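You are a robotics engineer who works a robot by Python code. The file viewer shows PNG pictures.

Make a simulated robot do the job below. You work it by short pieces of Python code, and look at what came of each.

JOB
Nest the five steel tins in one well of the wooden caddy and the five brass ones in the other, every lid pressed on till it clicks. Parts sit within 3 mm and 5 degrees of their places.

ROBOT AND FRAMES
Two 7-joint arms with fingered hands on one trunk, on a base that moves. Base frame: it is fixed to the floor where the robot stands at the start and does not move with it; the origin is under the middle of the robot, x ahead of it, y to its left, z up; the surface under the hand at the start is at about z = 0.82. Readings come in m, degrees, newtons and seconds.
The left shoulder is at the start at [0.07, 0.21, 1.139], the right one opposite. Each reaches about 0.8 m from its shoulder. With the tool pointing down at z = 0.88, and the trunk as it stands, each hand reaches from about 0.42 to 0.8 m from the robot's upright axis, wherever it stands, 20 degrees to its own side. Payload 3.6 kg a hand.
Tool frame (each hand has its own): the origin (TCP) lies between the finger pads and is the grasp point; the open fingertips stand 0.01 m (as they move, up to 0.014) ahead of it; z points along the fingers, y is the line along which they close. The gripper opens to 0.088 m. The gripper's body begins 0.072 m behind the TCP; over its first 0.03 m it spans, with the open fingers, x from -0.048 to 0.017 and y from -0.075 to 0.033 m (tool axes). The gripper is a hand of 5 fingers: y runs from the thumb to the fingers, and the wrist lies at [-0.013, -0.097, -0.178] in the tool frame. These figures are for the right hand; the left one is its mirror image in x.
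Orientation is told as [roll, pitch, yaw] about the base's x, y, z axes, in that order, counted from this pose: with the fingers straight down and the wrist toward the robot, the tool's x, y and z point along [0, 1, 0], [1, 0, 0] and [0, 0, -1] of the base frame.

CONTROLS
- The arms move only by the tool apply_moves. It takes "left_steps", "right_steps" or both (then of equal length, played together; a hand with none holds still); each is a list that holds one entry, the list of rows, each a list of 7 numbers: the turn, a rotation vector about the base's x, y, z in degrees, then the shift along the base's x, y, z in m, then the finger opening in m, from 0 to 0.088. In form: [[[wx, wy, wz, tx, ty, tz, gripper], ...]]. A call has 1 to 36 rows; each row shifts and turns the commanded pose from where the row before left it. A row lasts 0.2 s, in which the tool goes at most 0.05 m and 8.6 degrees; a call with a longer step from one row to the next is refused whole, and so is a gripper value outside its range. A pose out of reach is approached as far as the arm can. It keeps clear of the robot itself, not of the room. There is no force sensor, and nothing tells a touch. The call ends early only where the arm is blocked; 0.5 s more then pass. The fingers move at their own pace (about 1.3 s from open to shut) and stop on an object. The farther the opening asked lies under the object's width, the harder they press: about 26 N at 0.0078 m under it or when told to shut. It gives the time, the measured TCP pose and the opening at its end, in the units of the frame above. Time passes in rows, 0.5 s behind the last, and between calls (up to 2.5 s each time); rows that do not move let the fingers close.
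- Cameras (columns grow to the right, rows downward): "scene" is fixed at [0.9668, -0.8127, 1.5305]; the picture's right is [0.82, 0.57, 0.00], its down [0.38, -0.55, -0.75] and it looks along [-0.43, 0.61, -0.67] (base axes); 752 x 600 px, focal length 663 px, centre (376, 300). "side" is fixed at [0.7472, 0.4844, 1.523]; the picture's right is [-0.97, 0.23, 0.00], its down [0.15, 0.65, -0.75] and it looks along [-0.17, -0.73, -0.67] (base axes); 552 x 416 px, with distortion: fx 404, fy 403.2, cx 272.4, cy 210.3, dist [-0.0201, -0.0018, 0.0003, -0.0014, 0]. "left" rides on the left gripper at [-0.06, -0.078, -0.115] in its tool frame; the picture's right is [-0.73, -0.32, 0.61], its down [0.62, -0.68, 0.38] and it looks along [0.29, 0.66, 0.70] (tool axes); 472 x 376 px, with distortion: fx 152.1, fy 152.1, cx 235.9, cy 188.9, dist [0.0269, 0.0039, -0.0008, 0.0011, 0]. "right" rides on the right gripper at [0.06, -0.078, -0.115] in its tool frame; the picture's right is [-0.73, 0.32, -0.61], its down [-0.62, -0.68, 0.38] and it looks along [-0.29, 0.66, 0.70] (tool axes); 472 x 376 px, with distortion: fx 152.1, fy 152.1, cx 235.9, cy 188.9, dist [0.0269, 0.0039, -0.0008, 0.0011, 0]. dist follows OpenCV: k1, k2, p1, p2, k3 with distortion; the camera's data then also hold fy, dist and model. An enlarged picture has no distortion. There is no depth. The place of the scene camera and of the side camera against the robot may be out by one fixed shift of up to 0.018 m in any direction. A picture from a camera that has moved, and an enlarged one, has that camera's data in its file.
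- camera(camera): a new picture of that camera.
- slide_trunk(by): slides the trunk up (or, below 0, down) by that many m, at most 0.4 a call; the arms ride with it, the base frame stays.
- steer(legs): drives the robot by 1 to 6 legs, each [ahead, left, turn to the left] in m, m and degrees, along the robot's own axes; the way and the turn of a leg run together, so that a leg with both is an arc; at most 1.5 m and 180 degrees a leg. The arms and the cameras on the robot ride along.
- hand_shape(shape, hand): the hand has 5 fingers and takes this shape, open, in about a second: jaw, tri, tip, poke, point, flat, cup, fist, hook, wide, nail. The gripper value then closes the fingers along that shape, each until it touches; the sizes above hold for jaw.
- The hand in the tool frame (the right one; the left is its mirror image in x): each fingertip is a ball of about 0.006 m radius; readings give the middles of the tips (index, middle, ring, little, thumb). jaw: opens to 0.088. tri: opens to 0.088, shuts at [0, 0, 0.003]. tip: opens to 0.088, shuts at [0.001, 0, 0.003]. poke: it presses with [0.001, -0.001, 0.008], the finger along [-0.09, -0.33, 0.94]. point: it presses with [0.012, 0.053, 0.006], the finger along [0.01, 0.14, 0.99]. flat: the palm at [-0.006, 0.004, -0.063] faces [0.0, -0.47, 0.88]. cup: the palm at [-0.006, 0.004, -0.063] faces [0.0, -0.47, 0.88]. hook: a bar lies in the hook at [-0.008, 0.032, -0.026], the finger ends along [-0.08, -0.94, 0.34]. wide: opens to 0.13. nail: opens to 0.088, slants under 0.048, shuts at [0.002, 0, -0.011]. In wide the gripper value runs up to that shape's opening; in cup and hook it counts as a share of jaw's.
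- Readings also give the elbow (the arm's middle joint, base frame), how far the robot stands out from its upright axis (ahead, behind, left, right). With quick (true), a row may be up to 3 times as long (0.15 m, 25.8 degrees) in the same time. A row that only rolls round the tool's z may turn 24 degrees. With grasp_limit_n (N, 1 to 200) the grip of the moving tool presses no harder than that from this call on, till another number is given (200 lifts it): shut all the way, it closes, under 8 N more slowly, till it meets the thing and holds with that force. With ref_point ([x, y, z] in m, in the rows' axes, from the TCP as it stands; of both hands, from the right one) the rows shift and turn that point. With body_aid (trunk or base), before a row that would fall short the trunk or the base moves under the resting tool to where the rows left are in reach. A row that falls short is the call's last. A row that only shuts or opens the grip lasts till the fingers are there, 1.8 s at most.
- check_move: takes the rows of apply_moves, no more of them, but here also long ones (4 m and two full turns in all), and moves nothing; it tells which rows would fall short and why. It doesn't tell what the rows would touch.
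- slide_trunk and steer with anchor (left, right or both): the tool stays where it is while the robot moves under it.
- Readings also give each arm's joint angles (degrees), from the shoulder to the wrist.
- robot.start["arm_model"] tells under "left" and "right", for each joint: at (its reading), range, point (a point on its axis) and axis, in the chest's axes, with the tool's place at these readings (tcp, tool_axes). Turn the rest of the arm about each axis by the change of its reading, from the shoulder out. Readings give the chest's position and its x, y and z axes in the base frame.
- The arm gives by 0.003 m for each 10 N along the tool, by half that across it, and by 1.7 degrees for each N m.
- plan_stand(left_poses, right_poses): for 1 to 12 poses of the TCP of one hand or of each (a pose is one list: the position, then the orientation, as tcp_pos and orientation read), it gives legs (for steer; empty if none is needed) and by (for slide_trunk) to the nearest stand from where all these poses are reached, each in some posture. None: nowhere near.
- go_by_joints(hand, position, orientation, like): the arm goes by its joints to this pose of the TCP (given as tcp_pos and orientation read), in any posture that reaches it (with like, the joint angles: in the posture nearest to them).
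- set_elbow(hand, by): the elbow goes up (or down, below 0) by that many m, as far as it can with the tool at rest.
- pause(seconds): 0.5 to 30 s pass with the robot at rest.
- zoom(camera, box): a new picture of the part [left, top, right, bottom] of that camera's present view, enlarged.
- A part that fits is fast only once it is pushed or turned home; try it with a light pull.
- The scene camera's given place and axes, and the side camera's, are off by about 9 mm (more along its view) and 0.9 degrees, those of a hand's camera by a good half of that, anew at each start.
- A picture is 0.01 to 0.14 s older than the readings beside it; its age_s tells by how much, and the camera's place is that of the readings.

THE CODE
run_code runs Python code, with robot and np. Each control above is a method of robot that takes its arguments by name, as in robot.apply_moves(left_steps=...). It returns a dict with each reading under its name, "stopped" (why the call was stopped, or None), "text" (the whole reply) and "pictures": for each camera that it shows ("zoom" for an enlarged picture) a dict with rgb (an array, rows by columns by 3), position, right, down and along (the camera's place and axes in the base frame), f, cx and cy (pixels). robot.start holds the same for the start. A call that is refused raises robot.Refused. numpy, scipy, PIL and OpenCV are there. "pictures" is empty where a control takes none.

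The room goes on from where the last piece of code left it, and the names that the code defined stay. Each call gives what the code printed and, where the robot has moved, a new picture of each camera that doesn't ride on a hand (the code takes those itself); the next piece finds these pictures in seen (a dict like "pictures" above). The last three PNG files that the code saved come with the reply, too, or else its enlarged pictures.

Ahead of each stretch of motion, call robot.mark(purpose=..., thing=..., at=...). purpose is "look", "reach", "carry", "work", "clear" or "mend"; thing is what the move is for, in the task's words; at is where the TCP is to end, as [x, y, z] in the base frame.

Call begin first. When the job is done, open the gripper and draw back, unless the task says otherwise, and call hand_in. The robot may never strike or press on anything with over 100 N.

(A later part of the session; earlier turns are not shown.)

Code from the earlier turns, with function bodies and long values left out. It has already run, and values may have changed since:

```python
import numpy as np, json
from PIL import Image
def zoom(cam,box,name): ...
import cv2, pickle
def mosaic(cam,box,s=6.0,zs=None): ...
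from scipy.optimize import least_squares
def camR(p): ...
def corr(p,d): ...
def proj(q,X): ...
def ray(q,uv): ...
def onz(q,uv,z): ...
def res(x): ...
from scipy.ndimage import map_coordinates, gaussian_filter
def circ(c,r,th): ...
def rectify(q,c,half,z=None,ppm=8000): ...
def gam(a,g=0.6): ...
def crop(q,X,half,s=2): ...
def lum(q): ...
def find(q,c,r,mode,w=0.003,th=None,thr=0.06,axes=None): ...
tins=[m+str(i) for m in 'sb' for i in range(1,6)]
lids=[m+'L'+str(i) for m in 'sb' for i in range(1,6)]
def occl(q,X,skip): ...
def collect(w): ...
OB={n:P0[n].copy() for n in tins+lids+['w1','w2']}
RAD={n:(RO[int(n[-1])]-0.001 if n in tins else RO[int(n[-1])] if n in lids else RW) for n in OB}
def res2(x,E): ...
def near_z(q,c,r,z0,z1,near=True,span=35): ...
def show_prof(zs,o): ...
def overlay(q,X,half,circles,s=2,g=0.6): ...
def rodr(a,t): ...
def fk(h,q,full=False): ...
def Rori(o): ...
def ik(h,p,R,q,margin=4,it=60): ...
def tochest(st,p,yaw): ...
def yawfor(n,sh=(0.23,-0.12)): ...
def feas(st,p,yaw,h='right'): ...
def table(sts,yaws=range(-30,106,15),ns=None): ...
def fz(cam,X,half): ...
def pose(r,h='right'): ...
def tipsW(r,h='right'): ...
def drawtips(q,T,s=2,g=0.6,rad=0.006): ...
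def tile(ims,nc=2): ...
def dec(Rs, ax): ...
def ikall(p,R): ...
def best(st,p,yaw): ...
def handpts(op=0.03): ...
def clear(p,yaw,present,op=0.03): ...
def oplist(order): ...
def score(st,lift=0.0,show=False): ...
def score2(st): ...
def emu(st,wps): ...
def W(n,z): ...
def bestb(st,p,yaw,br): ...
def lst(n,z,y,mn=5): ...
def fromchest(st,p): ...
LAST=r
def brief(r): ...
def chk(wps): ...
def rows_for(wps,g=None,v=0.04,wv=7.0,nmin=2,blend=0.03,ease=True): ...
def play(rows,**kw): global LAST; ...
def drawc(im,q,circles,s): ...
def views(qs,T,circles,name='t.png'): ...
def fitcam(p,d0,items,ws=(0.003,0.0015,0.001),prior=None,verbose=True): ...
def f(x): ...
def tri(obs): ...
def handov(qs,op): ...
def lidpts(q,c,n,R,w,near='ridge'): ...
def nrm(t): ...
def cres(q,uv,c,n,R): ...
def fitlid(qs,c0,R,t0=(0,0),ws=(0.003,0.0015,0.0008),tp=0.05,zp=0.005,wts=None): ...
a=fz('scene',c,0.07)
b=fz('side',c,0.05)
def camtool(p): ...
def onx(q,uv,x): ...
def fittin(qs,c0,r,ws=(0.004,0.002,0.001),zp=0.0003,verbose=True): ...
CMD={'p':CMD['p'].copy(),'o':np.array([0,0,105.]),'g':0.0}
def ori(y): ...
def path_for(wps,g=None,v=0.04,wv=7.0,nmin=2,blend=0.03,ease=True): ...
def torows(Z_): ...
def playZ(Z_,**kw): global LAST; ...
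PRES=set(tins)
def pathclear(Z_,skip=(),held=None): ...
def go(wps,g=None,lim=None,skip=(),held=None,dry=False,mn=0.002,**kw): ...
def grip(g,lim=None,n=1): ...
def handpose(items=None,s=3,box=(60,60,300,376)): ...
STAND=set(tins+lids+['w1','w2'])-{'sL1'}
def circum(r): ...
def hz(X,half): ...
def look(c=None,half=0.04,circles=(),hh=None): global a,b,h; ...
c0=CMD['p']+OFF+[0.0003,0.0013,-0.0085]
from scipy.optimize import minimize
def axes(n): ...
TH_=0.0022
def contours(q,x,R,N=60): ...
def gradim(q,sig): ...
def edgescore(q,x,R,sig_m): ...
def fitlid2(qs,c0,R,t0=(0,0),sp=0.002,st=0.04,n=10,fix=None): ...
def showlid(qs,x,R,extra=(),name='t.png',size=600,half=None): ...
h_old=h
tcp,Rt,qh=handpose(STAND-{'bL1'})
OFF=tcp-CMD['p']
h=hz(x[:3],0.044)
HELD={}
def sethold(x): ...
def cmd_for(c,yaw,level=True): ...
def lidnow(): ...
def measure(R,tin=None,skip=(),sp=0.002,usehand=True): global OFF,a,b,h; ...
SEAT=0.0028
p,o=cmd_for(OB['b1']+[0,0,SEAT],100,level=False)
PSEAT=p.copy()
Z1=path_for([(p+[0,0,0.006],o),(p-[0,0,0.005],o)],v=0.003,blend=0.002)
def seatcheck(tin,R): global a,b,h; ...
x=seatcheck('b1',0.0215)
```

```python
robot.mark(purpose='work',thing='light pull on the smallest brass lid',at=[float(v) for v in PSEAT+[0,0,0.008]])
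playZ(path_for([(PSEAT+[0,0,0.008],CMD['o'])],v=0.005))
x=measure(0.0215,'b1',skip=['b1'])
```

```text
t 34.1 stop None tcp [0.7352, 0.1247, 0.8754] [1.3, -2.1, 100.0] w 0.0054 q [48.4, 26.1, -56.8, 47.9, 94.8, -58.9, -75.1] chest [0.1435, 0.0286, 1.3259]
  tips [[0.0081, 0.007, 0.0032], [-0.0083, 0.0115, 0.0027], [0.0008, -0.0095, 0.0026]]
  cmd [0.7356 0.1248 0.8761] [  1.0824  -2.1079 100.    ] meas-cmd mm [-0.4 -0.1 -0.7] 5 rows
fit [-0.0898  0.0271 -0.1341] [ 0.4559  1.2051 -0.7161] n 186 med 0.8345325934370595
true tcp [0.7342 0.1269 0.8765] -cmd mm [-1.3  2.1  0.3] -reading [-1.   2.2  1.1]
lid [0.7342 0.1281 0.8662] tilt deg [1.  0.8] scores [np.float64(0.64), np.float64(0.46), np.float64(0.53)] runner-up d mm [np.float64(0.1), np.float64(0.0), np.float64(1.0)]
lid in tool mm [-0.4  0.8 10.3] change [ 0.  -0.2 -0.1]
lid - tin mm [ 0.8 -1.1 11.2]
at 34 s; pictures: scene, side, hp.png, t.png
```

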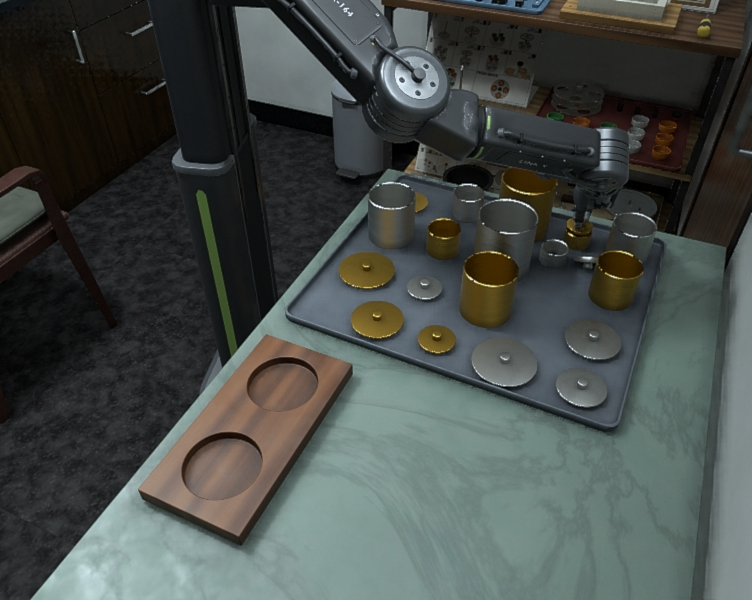

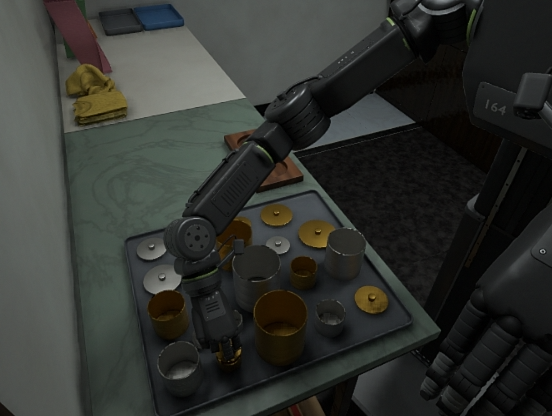

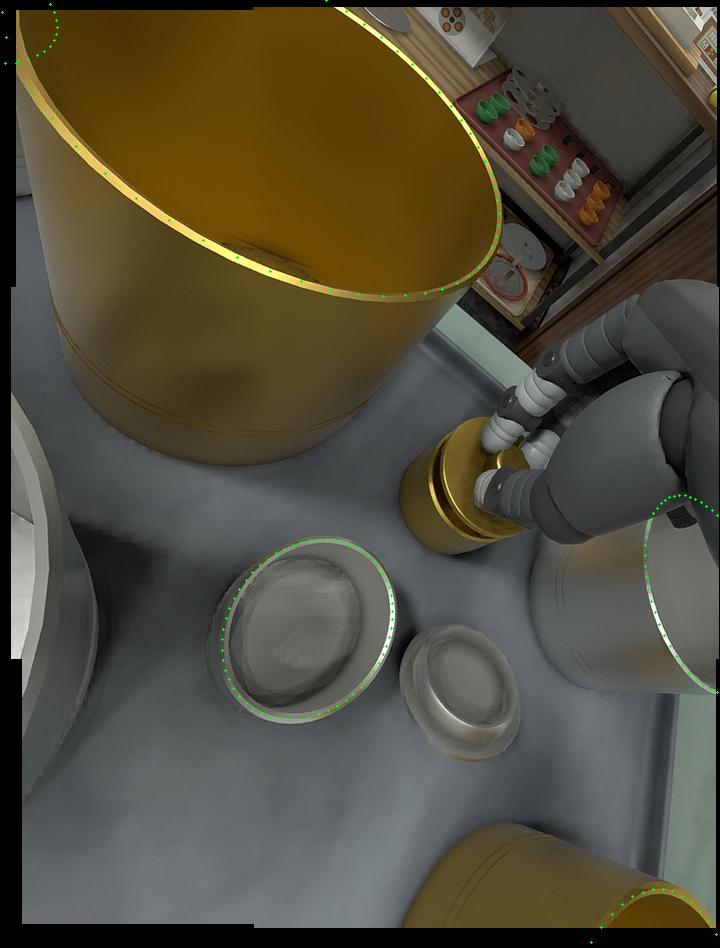

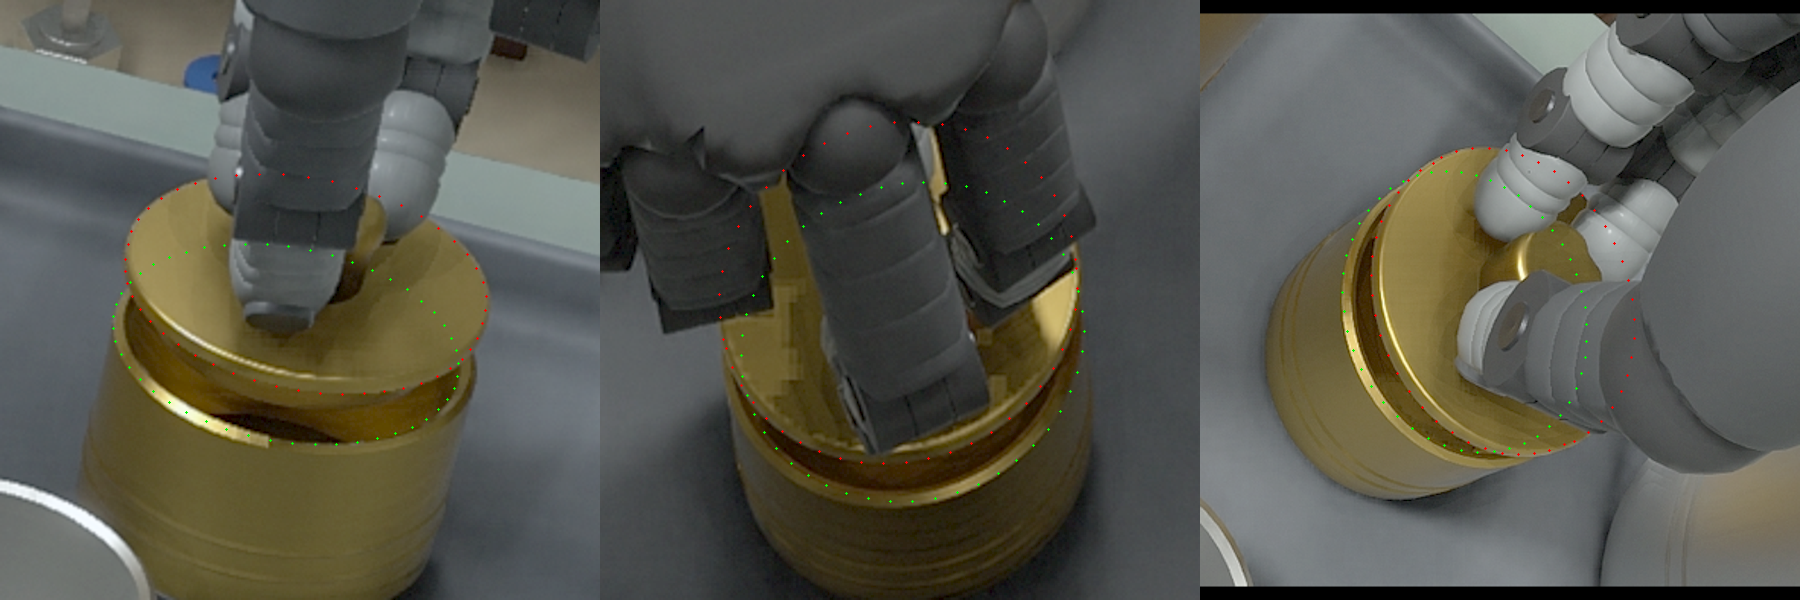

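```python
t=fittin([a,b,h],OB['b1'],RAD['b1'],ws=(0.0015,0.001),zp=1e-5); print((t-OB['b1'])*1000); OB['b1']=t
p,o=cmd_for(OB['b1']+[0,0,SEAT],100,level=True); PSEAT=p.copy(); print(o)
robot.mark(purpose='work',thing='press the smallest brass lid on again',at=[float(v) for v in p])
Z1=path_for([(p+[0,0,0.005],o),(p-[0,0,0.010],o)],v=0.004,blend=0.002)
playZ(np.vstack([Z1,Z1[-1:]]))
x=seatcheck('b1',0.0215)
```

```text
tin [0.7344 0.1288 0.855 ] inl 87 / 143
[ 1.0331 -0.4114 -0.0001]
[ -0.0178  -2.7744 100.    ]
t 35.7 stop None tcp [0.7353, 0.126, 0.8649] [-0.2, -2.7, 100.0] w 0.0068 q [47.9, 24.3, -55.8, 44.3, 95.0, -57.6, -78.8] chest [0.1393, 0.0268, 1.3251]
  tips [[0.0081, 0.007, 0.0032], [-0.0083, 0.0115, 0.0027], [0.0017, -0.0098, 0.0006]]
  cmd [0.7356 0.1253 0.8577] [ -0.0178  -2.7744 100.    ] meas-cmd mm [-0.3  0.7  7.2] 8 rows
lid [0.7347 0.1292 0.8574] tilt deg [-0.6  2.3] scores [np.float64(0.61), np.float64(0.38)] runner-up d mm [np.float64(0.0), np.float64(0.0), np.float64(0.0)]
lid - tin mm [0.3 0.4 2.4]
at 36 s; pictures: scene, side, t.png
```

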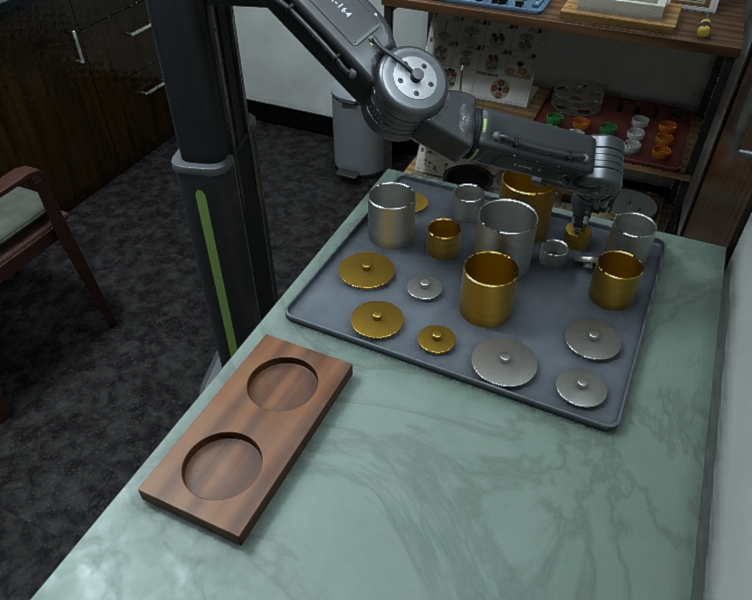

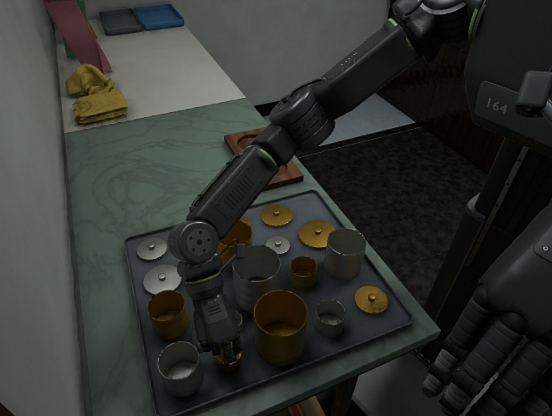

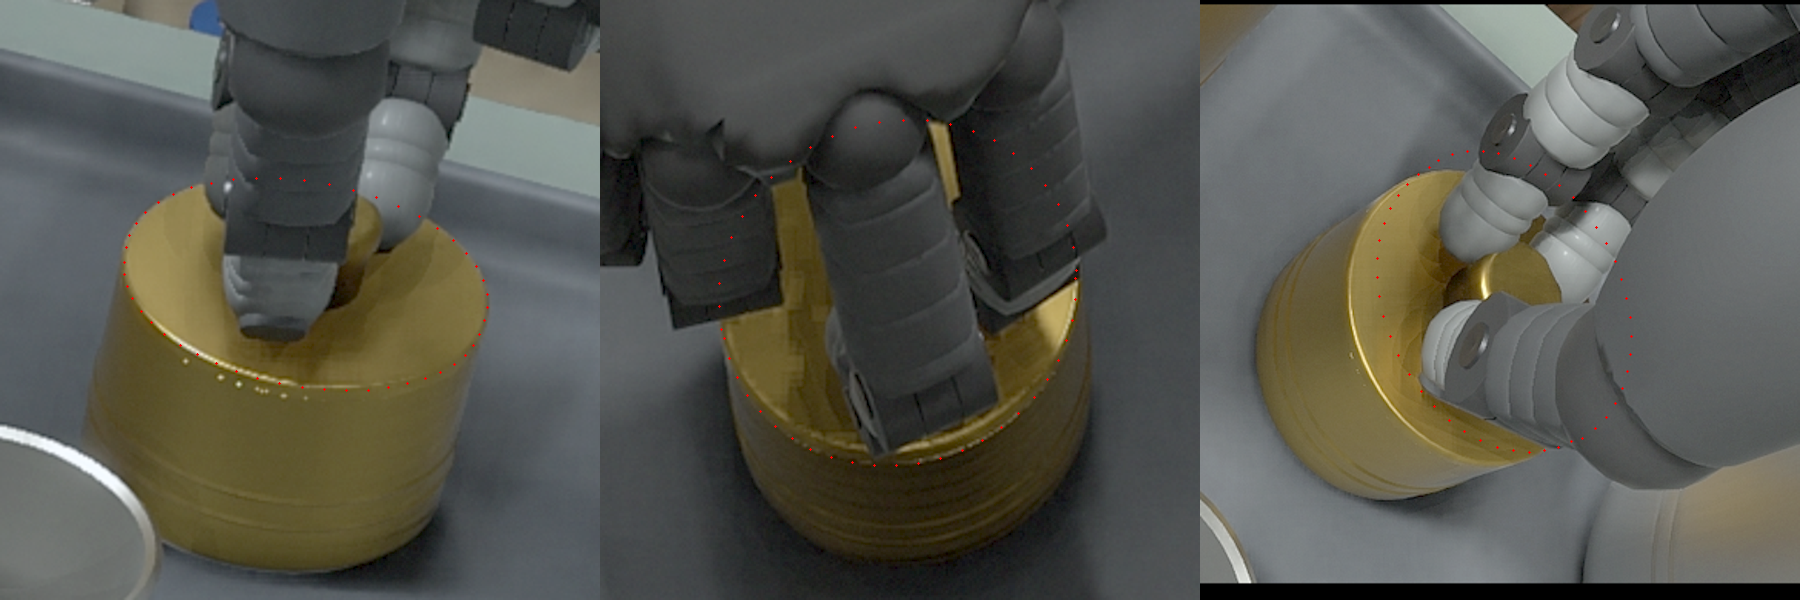

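```python
robot.mark(purpose='work',thing='light pull on the smallest brass lid',at=[float(v) for v in PSEAT+[0,0,0.008]])
playZ(path_for([(PSEAT+[0,0,0.010],CMD['o'])],v=0.005))
x=measure(0.0215,None,skip=['b1'])
```

```text
t 37.7 stop None tcp [0.7348, 0.1249, 0.878] [0.0, -2.8, 100.0] w 0.0057 q [47.5, 27.0, -55.9, 50.3, 93.9, -57.9, -74.7] chest [0.1434, 0.0295, 1.3265]
  tips [[0.0081, 0.007, 0.0032], [-0.0083, 0.0115, 0.0027], [0.0009, -0.0104, 0.0029]]
  cmd [0.7356 0.1253 0.8777] [ -0.0178  -2.7744 100.    ] meas-cmd mm [-0.8 -0.4  0.3] 7 rows
fit [-0.0571  0.124  -0.0864] [ 0.6756 -0.4556 -0.2444] n 188 med 0.7433649428321694
true tcp [0.734  0.1277 0.8787] -cmd mm [-1.6  2.4  0.9] -reading [-0.8  2.8  0.7]
lid [0.7345 0.1296 0.869 ] tilt deg [-0.8  2.8] scores [np.float64(0.61), np.float64(0.36), np.float64(0.49)] runner-up d mm [np.float64(0.1), np.float64(0.1), np.float64(0.0)]
lid in tool mm [-0.9  1.3  9.8] change [-0.5  0.5 -0.6]
at 38 s; pictures: scene, side, hp.png, t.png
```

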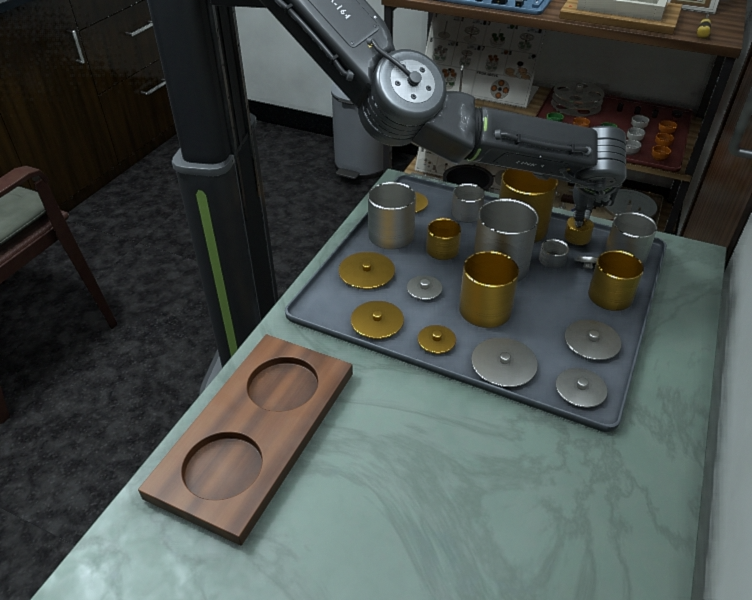

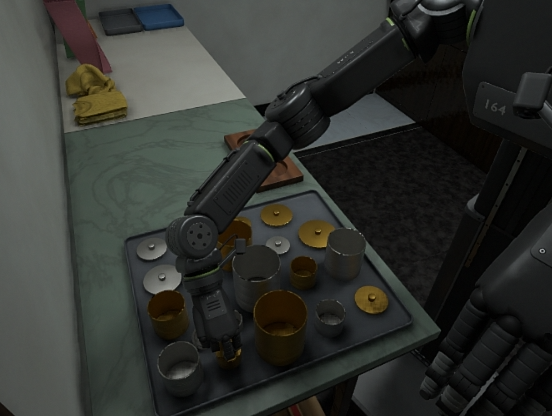

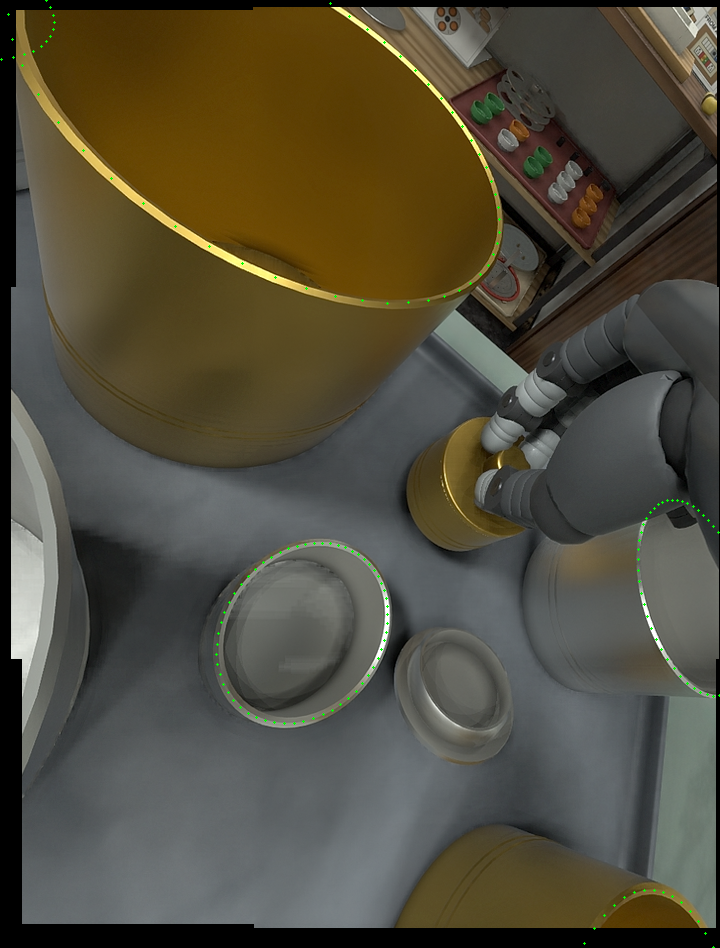

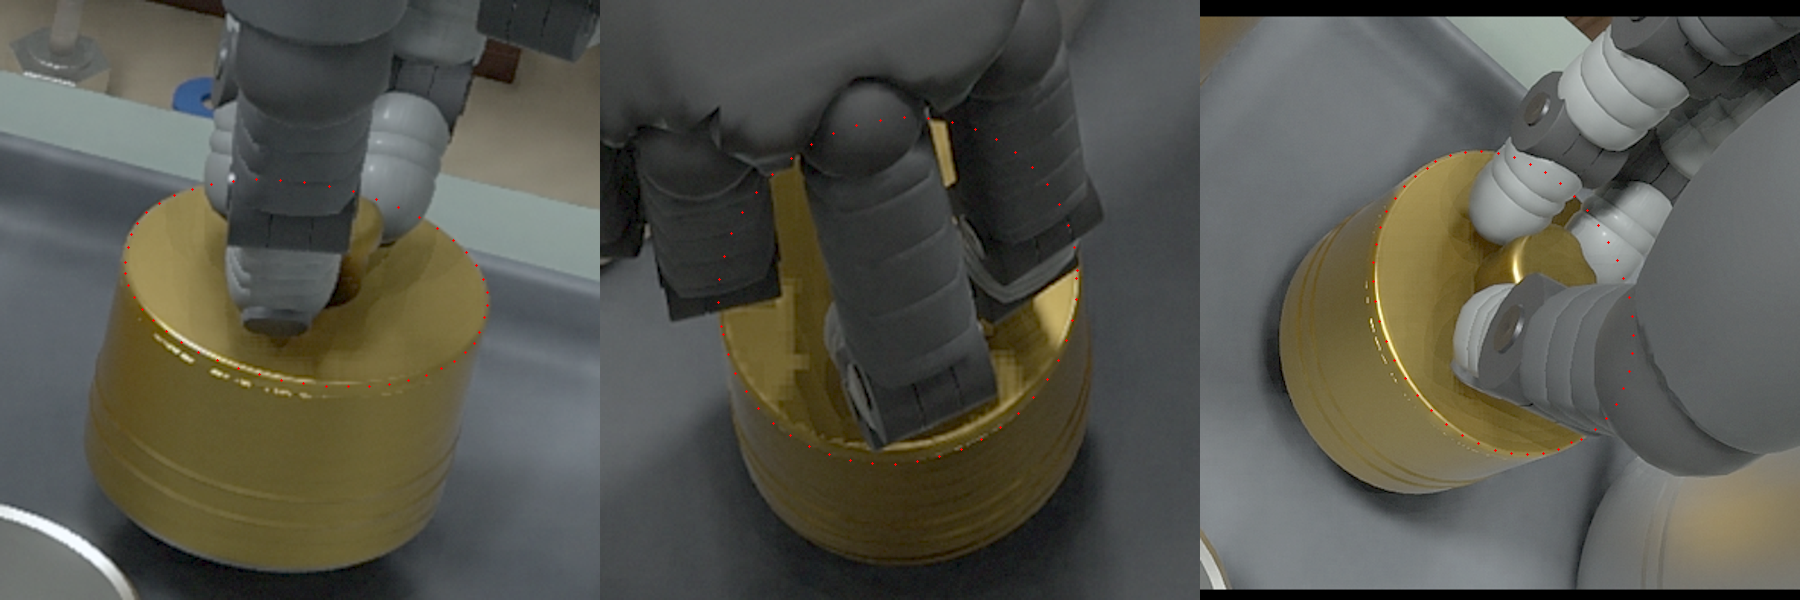

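```python
SEAT=0.0025
BODY=[None]     # height from the lid's top to the tin's lower outline, when a closed tin is fitted
def HT(i): return 0.0284+0.01842*(i-1)
def contours(q,x,R,N=60):
    c=x[:3]; n=nrm(x[3:]); ex,ey=axes(n); d=q['C']-c; a0=np.arctan2(d@ey,d@ex); out=[]
    H=BODY[0]
    for a1,sp,dz,dr in [(np.pi,95,0,0),(0,85,-TH_,-0.0001) if H is None else (0,75,-H,0)]:
        th=a0+a1+np.radians(np.linspace(-sp,sp,N)); u=np.cos(th)[:,None]*ex+np.sin(th)[:,None]*ey
        out.append((c+dz*n+(R+dr)*u,u))
    if H is not None:
        al=np.arccos(min(1,R/np.hypot(d@ex,d@ey)))
        for sg in (1,-1):
            u=np.cos(a0+sg*al)*ex+np.sin(a0+sg*al)*ey
            out.append((c+R*u-np.linspace(0.002,H-0.003,N//2)[:,None]*n,u))
    return out
def showlid(qs,x,R,extra=(),name='t.png',size=600,half=None):
    ims=[]; H=BODY[0] or 0.008
    for q in qs:
        cc=x[:3]-[0,0,H/2]; ppm=q['f']/np.linalg.norm(cc-q['C']); hf=int(((half or R*1.55)+H*0.3)*ppm*(1.1 if q is qs[-1] else 1)); s=size/(2*hf); u,v=proj(q,cc).astype(int)
        im=gam(np.array(Image.fromarray(q['rgb']).crop((u-hf,v-hf,u+hf,v+hf)).resize((size,size),Image.BICUBIC)),0.55)
        for X,_ in contours(q,x,R,25):
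            for p in (proj(q,X)-[u-hf,v-hf])*s: cv2.circle(im,(int(p[0]),int(p[1])),1,(255,0,0),-1)
        for c,r in extra:
            for p in (proj(q,circ(c,r,np.linspace(0,2*np.pi,50)))-[u-hf,v-hf])*s: cv2.circle(im,(int(p[0]),int(p[1])),1,(0,255,0),-1)
        ims.append(im)
    Image.fromarray(tile(ims,len(ims))).save(name)
def measure(R,tin=None,skip=(),sp=0.002,usehand=True,st=0.03):
    global OFF,a,b,h
    if usehand:
        tcp,Rt,qh=handpose(STAND-set(skip)); OFF=tcp-CMD['p']
    x0=lidnow(); H=BODY[0] or 0.008; cc=x0[:3]-[0,0,H/2]
    a=fz('scene',cc,R*1.4+H*0.5); b=fz('side',cc,R*1.4+H*0.5); h=hz(cc,R*1.2+0.025+H*0.4)
    x=fitlid2([a,b,h] if usehand else [a,b],x0[:3],R,t0=x0[3:],sp=sp,st=st,n=6); old=HELD['c'].copy(); sethold(x)
    print('lid in tool mm',np.round(HELD['c']*1000,1),'change',np.round((HELD['c']-old)*1000,1))
    if tin: print('top - tin mm',np.round((x[:3]-OB[tin])*1000,1),'bottom - tin',np.round((x[:3]-H*nrm(x[3:])-OB[tin])*1000,1))
    showlid([a,b,h],x,R,[(OB[tin],RAD[tin])] if tin else [],half=R*1.15+0.012)
    return x
BODY[0]=HT(1); STAND.discard('b1'); PRES.discard('b1')
x=measure(0.0215)
p,o=cmd_for(OB['b2']+[0,0,HT(1)+0.006],105); print(p,o)
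Z_=go([(np.r_[CMD['p'][:2],0.99],100),(np.r_[p[:2],0.99],o),(p,o)],blend=[0.035,0.035],skip=['b2'],held=(0.0215,0.041),v=0.03,dry=True)
```

```text
fit [-0.0672  0.1364 -0.0893] [ 0.4076  0.2014 -0.0054] n 188 med 0.7465670713786178
true tcp [0.734  0.1277 0.8786] -cmd mm [-1.6  2.4  0.9] -reading [-0.8  2.8  0.6]
lid [0.7345 0.1295 0.8686] tilt deg [-0.7  1. ] scores [np.float64(1.31), np.float64(0.95), np.float64(1.04)] runner-up d mm [np.float64(0.1), np.float64(0.1), np.float64(0.1)]
lid in tool mm [-0.8  1.2 10.1] change [ 0.  -0.1  0.3]
[ 0.5567 -0.0199  0.9169] [  0.478  -3.875 105.   ]
clear (np.float64(0.0186), 's3', array([0.7356, 0.1253, 0.8777])) (np.float64(0.0203), 'b5', array([0.7078, 0.1028, 0.9891]))
NOT MOVED: every row is in reach 15 rows
at 38 s; pictures: scene, side, hp.png, t.png
```

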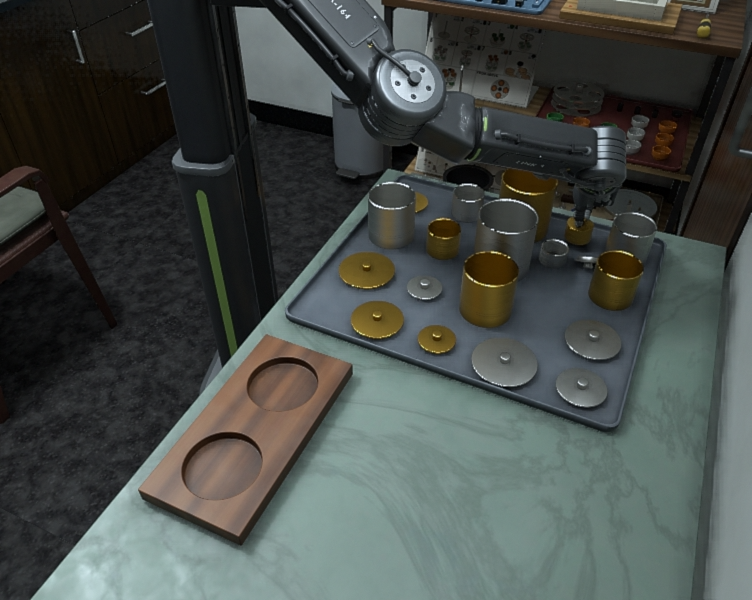

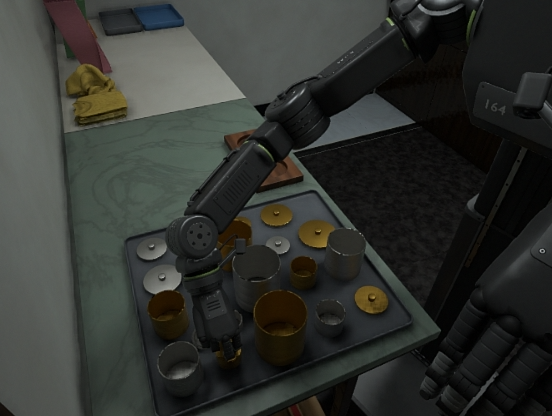

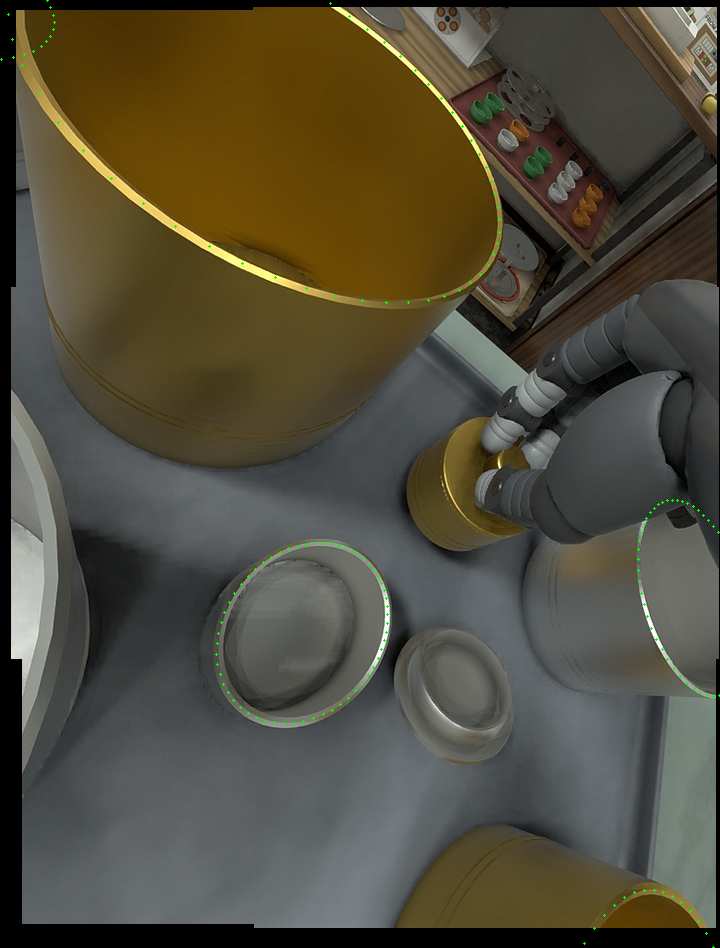

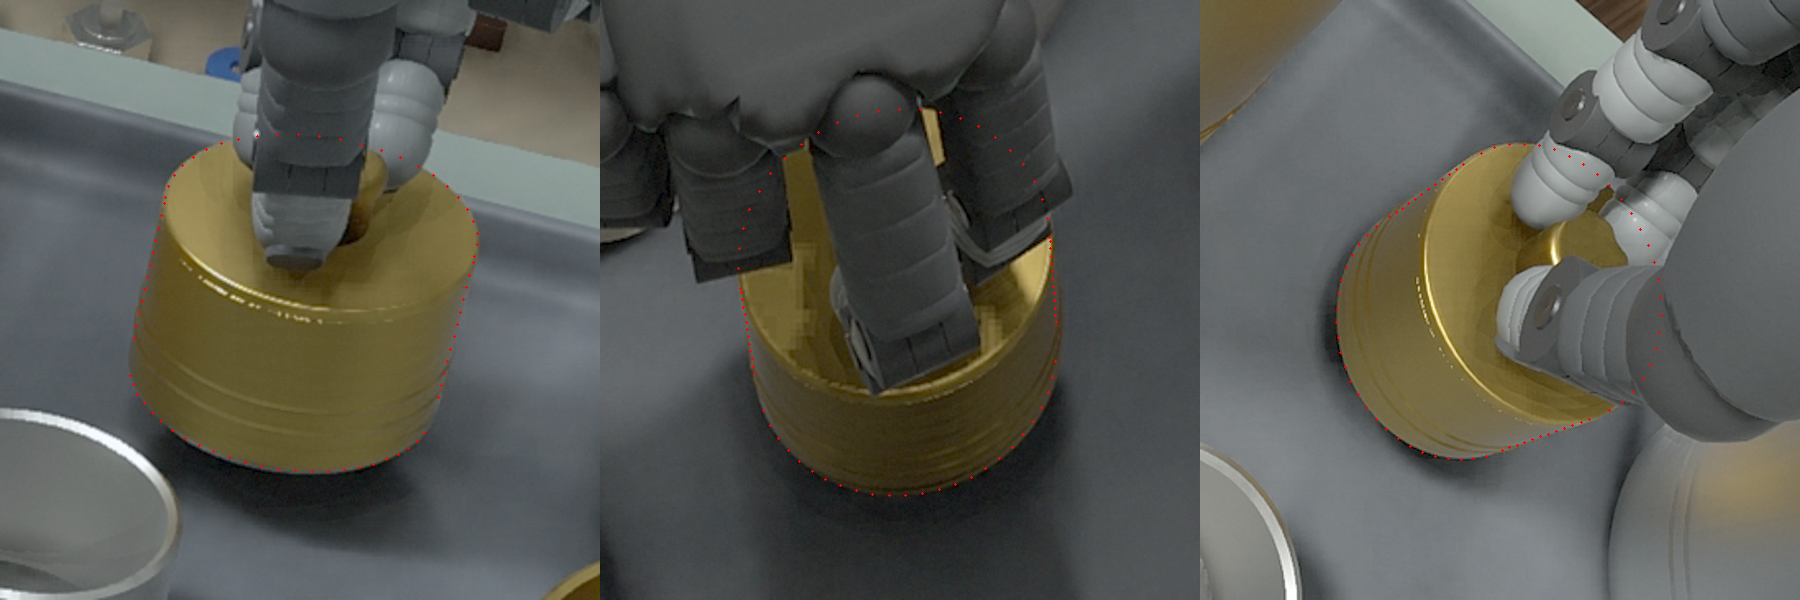

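```python
import inspect
_save=Image.Image.save
def handpose(items=None,s=3,box=(60,60,300,376),show=False):
    MH=mosaic('right',list(box),s); p,R=pose(LAST)
    q0=camtool(MH); Rc=q0['R']@R.T; C=CMD['p']+OFF+R@q0['C']
    p0=dict(MH,position=C,right=Rc[0],down=Rc[1],along=Rc[2])
    its=[]
    for n in (items or STAND):
        if (OB[n]-C)@Rc[2]>0.05 and np.linalg.norm(OB[n]-C)<0.45: its.append((OB[n],RAD[n],'ridge' if n in tins else 'edge',n in lids))
    d=fitcam(p0,np.zeros(6),its,ws=(0.004,0.002,0.001,0.0007),prior=np.r_[[0.0015]*3,[0.003]*3]); q=corr(p0,d)
    Rt=q['R'].T@q0['R']; tcp=q['C']-Rt@q0['C']
    print('true tcp',tcp,'-cmd mm',np.round((tcp-CMD['p'])*1000,1),'-reading',np.round((tcp-p)*1000,1))
    if show:
        im=drawc(drawtips(q,[],1,0.8),q,[(c,r,(0,255,0)) for c,r,_,_ in its],1); Image.fromarray(im).save('hp.png')
    return tcp,Rt,q
def brief(r):
    print('t',r['time'],'stop',r['stopped'],'o',r['right_orientation'],'w',r['right_width'],'q',[round(v) for v in r['right_joint angles']],'tips mm',(np.array(r['right_fingertips'])[[0,1,4]]*1000).round(1).tolist())
robot.mark(purpose='carry',thing='smallest brass tin into the second',at=[float(v) for v in W('b2',0.87)])
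playZ(Z_)
x=measure(0.0215,'b2',skip=['b2'])
```

```text
t 41.5 stop None o [0.7, -3.8, 105.2] w 0.0065 q [22, 69, -57, 111, 96, -41, -62] tips mm [[7.6, 6.4, 3.2], [-8.3, 11.5, 2.7], [0.9, -10.4, 2.9]]
  cmd [ 0.5567 -0.0199  0.9169] [  0.478  -3.875 105.   ] meas-cmd mm [ 0.6 -1.4 -1.3] 15 rows
fit [ 0.0104 -0.0796 -0.1737] [-0.2514  1.4641  0.1972] n 241 med 0.4851324349469151
true tcp [ 0.5561 -0.0181  0.917 ] -cmd mm [-0.5  1.8  0.1] -reading [-1.2  3.2  1.4]
lid [ 0.5565 -0.0164  0.9068] tilt deg [ 4.6 -1.3] scores [np.float64(1.28), np.float64(0.98), np.float64(1.21)] runner-up d mm [np.float64(0.2), np.float64(0.3), np.float64(0.2)]
lid in tool mm [-0.9  0.9 10.3] change [-0.1 -0.3  0.2]
top - tin mm [ 1.2 -0.9 33.3] bottom - tin [-1.  -0.2  5. ]
at 41 s; pictures: scene, side, t.png
```

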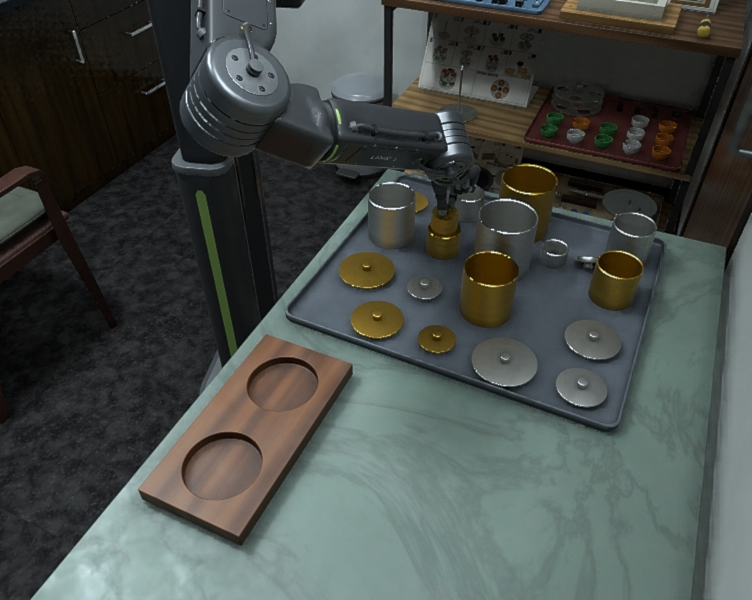

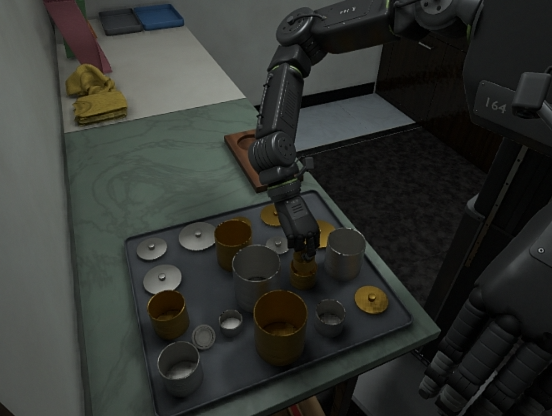

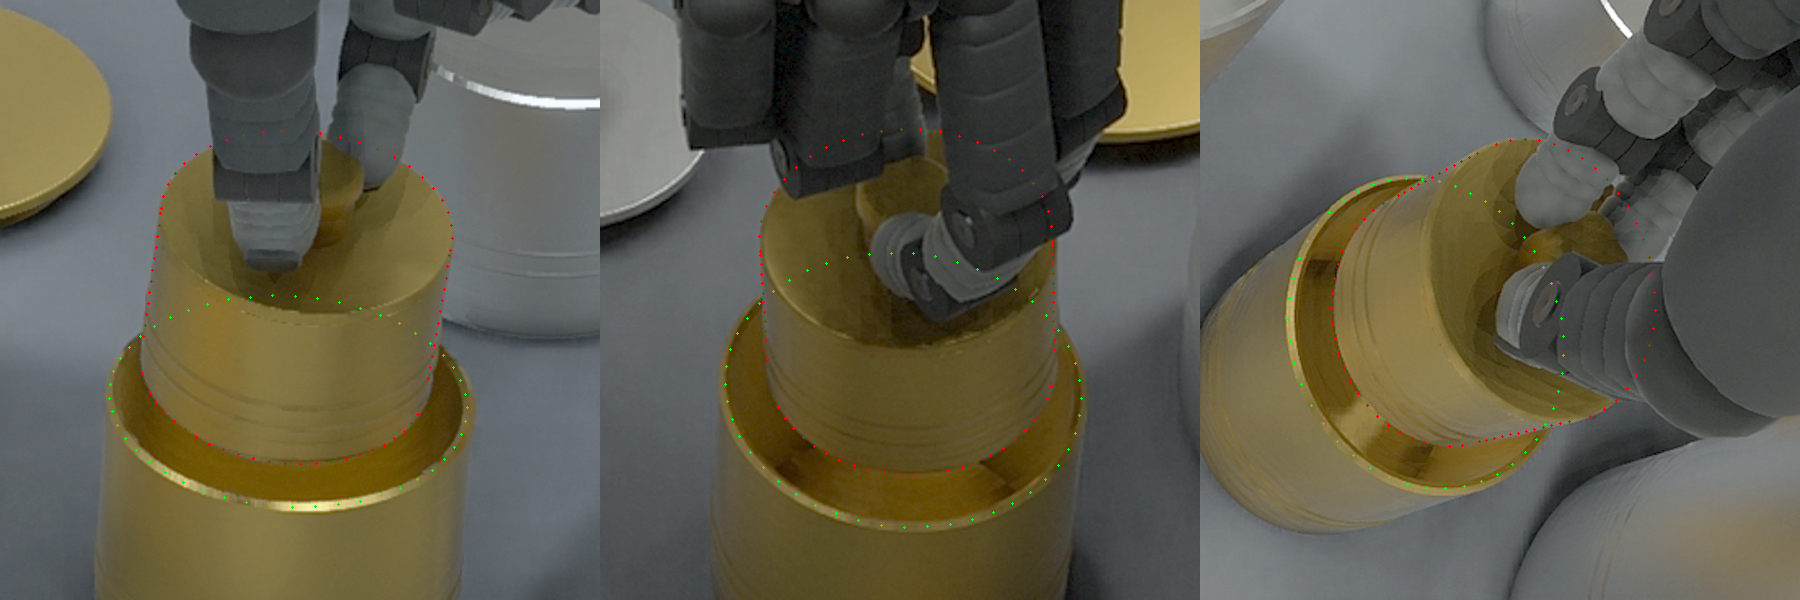

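```python
def cmd_bottom(cb,yaw,frac=0.6):
    """command that puts the held tin's foot at cb, taking out part of its tilt"""
    _,o=cmd_for(np.zeros(3),yaw); o=CMD['o']+frac*(o-CMD['o']); o[2]=yaw
    R=Rori(o); n=R@HELD['n']
    return np.array(cb)+BODY[0]*n-R@HELD['c']-OFF,o
FLOOR=0.829+0.0018    # lower outline of a tin standing in another
p,o=cmd_bottom(W('b2',FLOOR),105); print(p,o)
go([(np.r_[p[:2],CMD['p'][2]-0.008],o),(p,o)],v=0.008,blend=0.004,skip=['b2'])
def top_in(outer,R):
    global a,b,h
    c=lidnow()[:3]; a=fz('scene',c,R*1.7); b=fz('side',c,R*1.7); h=hz(c,R*1.3+0.025)
    t=fittin([a,b],OB[outer],RAD[outer],ws=(0.002,0.001),zp=1e-5); print('outer moved',np.round((t-OB[outer])*1000,1))
    views([a,b,h],[],[(c,R,(255,0,0)),(OB[outer],RAD[outer],(0,255,0))]); 
    im=Image.open('t.png'); im=np.array(im); Image.fromarray(np.hstack([im[:600,76:676],im[:600,828:1428],im[600:1200,76:676]])).save('t.png')
    return t
t=top_in('b2',0.0215)
```

```text
[ 0.5559 -0.0191  0.8693] [ -1.9496  -2.3938 105.    ]
clear (np.float64(0.0157), 's5', array([ 0.5559, -0.0191,  0.8693])) 
t 43.4 stop None o [-2.0, -2.5, 105.2] w 0.0065 q [21, 65, -61, 106, 92, -36, -64] tips mm [[7.6, 6.4, 3.2], [-8.3, 11.5, 2.7], [0.9, -10.4, 2.9]]
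  cmd [ 0.5559 -0.0191  0.8693] [ -1.9496  -2.3938 105.    ] meas-cmd mm [ 0.8 -2.1 -0.2] 8 rows
tin [ 0.5561 -0.0142  0.8735] inl 58 / 92
outer moved [0.8 1.3 0. ]
at 43 s; pictures: scene, side, t.png
```

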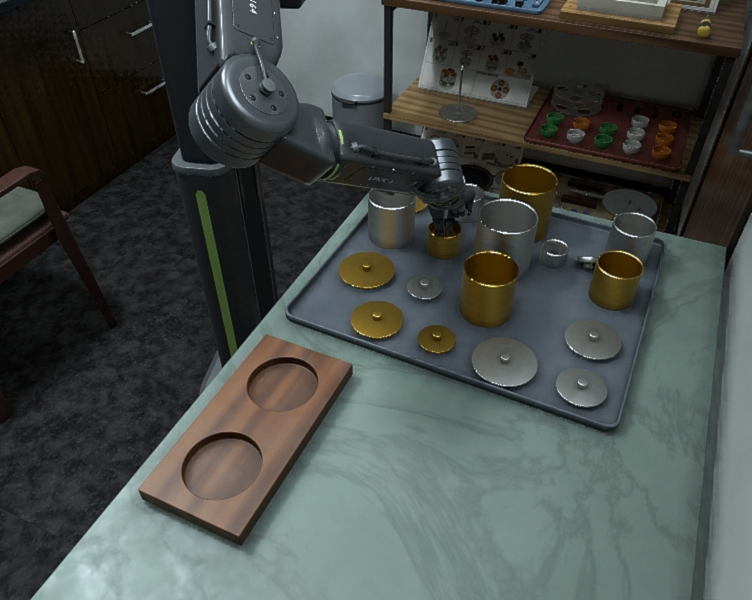

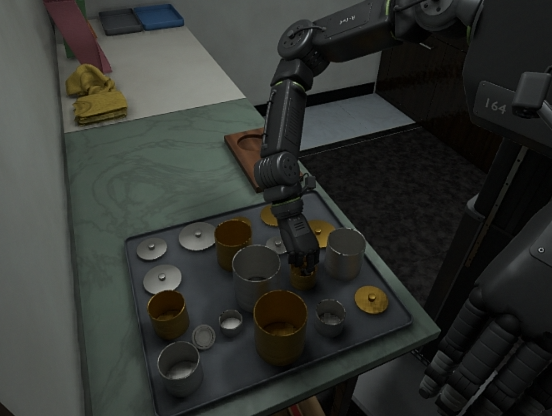

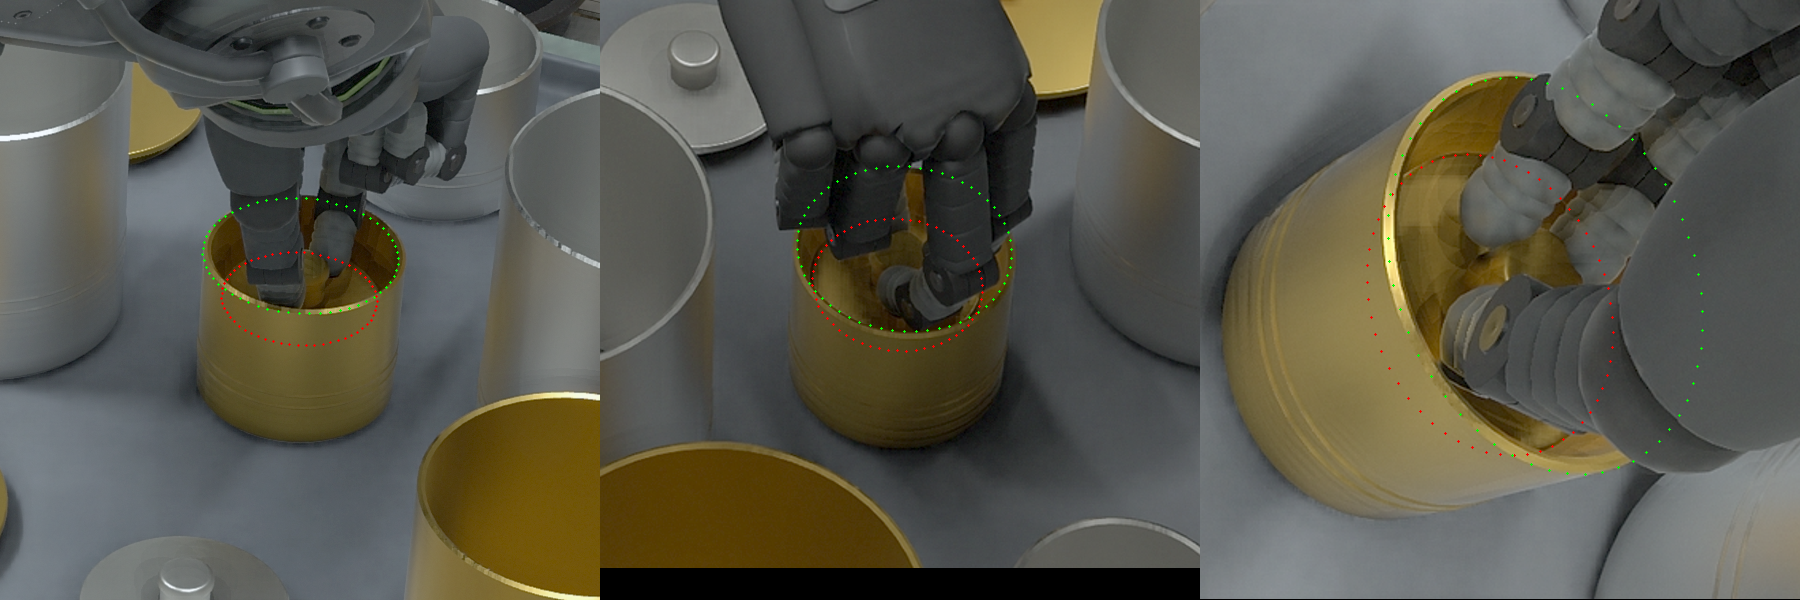

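```python
PIT=-2.5
robot.mark(purpose='clear',thing='smallest brass tin',at=[float(v) for v in CMD['p']+[0,0,0.04]])
grip(0.013)
robot.mark(purpose='reach',thing='knob of the second brass lid',at=[float(v) for v in W('bL2',0.844)])
p=W('bL2',0.864)-OFF
go([(CMD['p']+[0,0,0.025],CMD['o']),(np.r_[CMD['p'][:2],0.945],105),(np.r_[p[:2],0.945],100),(p,100)],g=[0.013,0.016,0.026,0.026],blend=[0.005,0.04,0.04],skip=['b2'],v=0.04)
def knobfit(qs,c0,R=None):
    """centre of a knob's head from its outline, with the lid's edge where seen"""
    def sc(q,c,sig_m):
        ppm=q['f']/np.linalg.norm(c-q['C']); gx,gy=gradim(q,max(0.7,round(sig_m*ppm*2)/2)); d=q['C']-c; a0=np.arctan2(d[1],d[0]); s=0
        cs=[(np.pi,80,0.0096,0.0070),(0,60,0.0107,0.0070),(0,70,0.0003,0.0066)]+([(np.pi,85,0,R)] if R else [])
        for a1,sp,dz,r in cs:
            uv=proj(q,circ(c+[0,0,dz],r,a0+a1+np.radians(np.linspace(-sp,sp,40)))); t=np.gradient(uv,axis=0); t/=np.linalg.norm(t,axis=1,keepdims=True)
            ax_=map_coordinates(gx[...,1],[uv[:,1]-.5,uv[:,0]-.5],order=1); ay_=map_coordinates(gy[...,1],[uv[:,1]-.5,uv[:,0]-.5],order=1)
            s+=np.tanh(np.maximum(abs(ax_*t[:,1]-ay_*t[:,0])-1.5*abs(ax_*t[:,0]+ay_*t[:,1]),0)/0.3).mean()*(2 if r==R else 1)
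        return s
    g=np.arange(-0.004,0.0041,0.0005); c0=np.array(c0)
    cand=sorted([(-sum(sc(q,c0+[dx,dy,dz],0.0004) for q in qs),dx,dy,dz) for dx in g for dy in g for dz in (-0.001,0,0.001)])[:3]
    rs=[minimize(lambda z:-sum(sc(q,c0+z*0.001,0.00025) for q in qs),np.array(c[1:])*1000,method='Nelder-Mead',options=dict(initial_simplex=np.array(c[1:])*1000+np.vstack([np.zeros(3),0.4*np.eye(3)]),xatol=0.03,fatol=1e-3)) for c in cand]
    s=min(rs,key=lambda s:s.fun); return c0+s.x*0.001,-s.fun/len(qs)
def nestcheck(outer,Rin,zin):
    global a,b
    R=RAD[outer]; a=fz('scene',OB[outer],R*1.5); b=fz('side',OB[outer],R*1.5)
    t=fittin([a,b],OB[outer],R,ws=(0.003,0.0015,0.001),zp=1e-5); print('outer moved',np.round((t-OB[outer])*1000,1)); OB[outer]=t
    c,s=knobfit([a,b],np.r_[t[:2],zin],Rin); print('inner - outer mm',np.round((c-t)*1000,1),'z',c[2],'score',round(s,2))
    ims=[]
    for q in (a,b):
        ppm=q['f']/np.linalg.norm(t-q['C']); hf=int(R*1.25*ppm); s=600/(2*hf); u,v=proj(q,t).astype(int)
        im=gam(np.array(Image.fromarray(q['rgb']).crop((u-hf,v-hf,u+hf,v+hf)).resize((600,600),Image.BICUBIC)),0.55)
        for cc,r,col in [(t,R,(0,255,0)),(c,Rin,(255,0,0)),(c+[0,0,0.0102],0.007,(255,0,0))]:
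            for pp in (proj(q,circ(cc,r,np.linspace(0,2*np.pi,36)))-[u-hf,v-hf])*s: cv2.circle(im,(int(pp[0]),int(pp[1])),1,col,-1)
        ims.append(im)
    Image.fromarray(tile(ims)).save('t.png'); return c
c=nestcheck('b2',0.0215,0.8594)
tcp,Rt,qh=handpose(); OFF=tcp-CMD['p']
```

```text
t 44.8 stop None o [-2.0, -2.6, 105.1] w 0.0125 q [21, 65, -61, 106, 92, -36, -64] tips mm [[8.4, 10.5, 2.5], [-8.2, 12.0, 3.4], [0.5, -11.2, 2.1]]
  cmd [ 0.5559 -0.0191  0.8693] [ -1.9496  -2.3938 105.    ] meas-cmd mm [ 1.4 -1.6  1.7] 1 rows
clear (np.float64(0.0139), 'b4', array([ 0.6563, -0.2088,  0.8639])) 
t 47.9 stop None o [0.0, -2.5, 100.0] w 0.0276 q [17, 72, -53, 72, 131, -55, -109] tips mm [[6.5, 18.7, 3.9], [-7.6, 19.2, 3.4], [0.4, -19.8, 1.9]]
  cmd [ 0.6563 -0.2088  0.8639] [  0.   -2.5 100. ] meas-cmd mm [ 0.3 -1.8  1.6] 11 rows
tin [ 0.5558 -0.0149  0.8735] inl 99 / 118
outer moved [0.5 0.6 0. ]
inner - outer mm [  0.2  -2.2 -12.7] z 0.8608143785295025 score 3.22
fit [ 0.0206 -0.0087 -0.0897] [ 2.2728 -1.7478 -1.7567] n 439 med 0.5078057745317833
true tcp [ 0.6558 -0.2064  0.8673] -cmd mm [-0.6  2.4  3.3] -reading [-0.8  4.2  1.8]
at 48 s; pictures: scene, side, t.png
```

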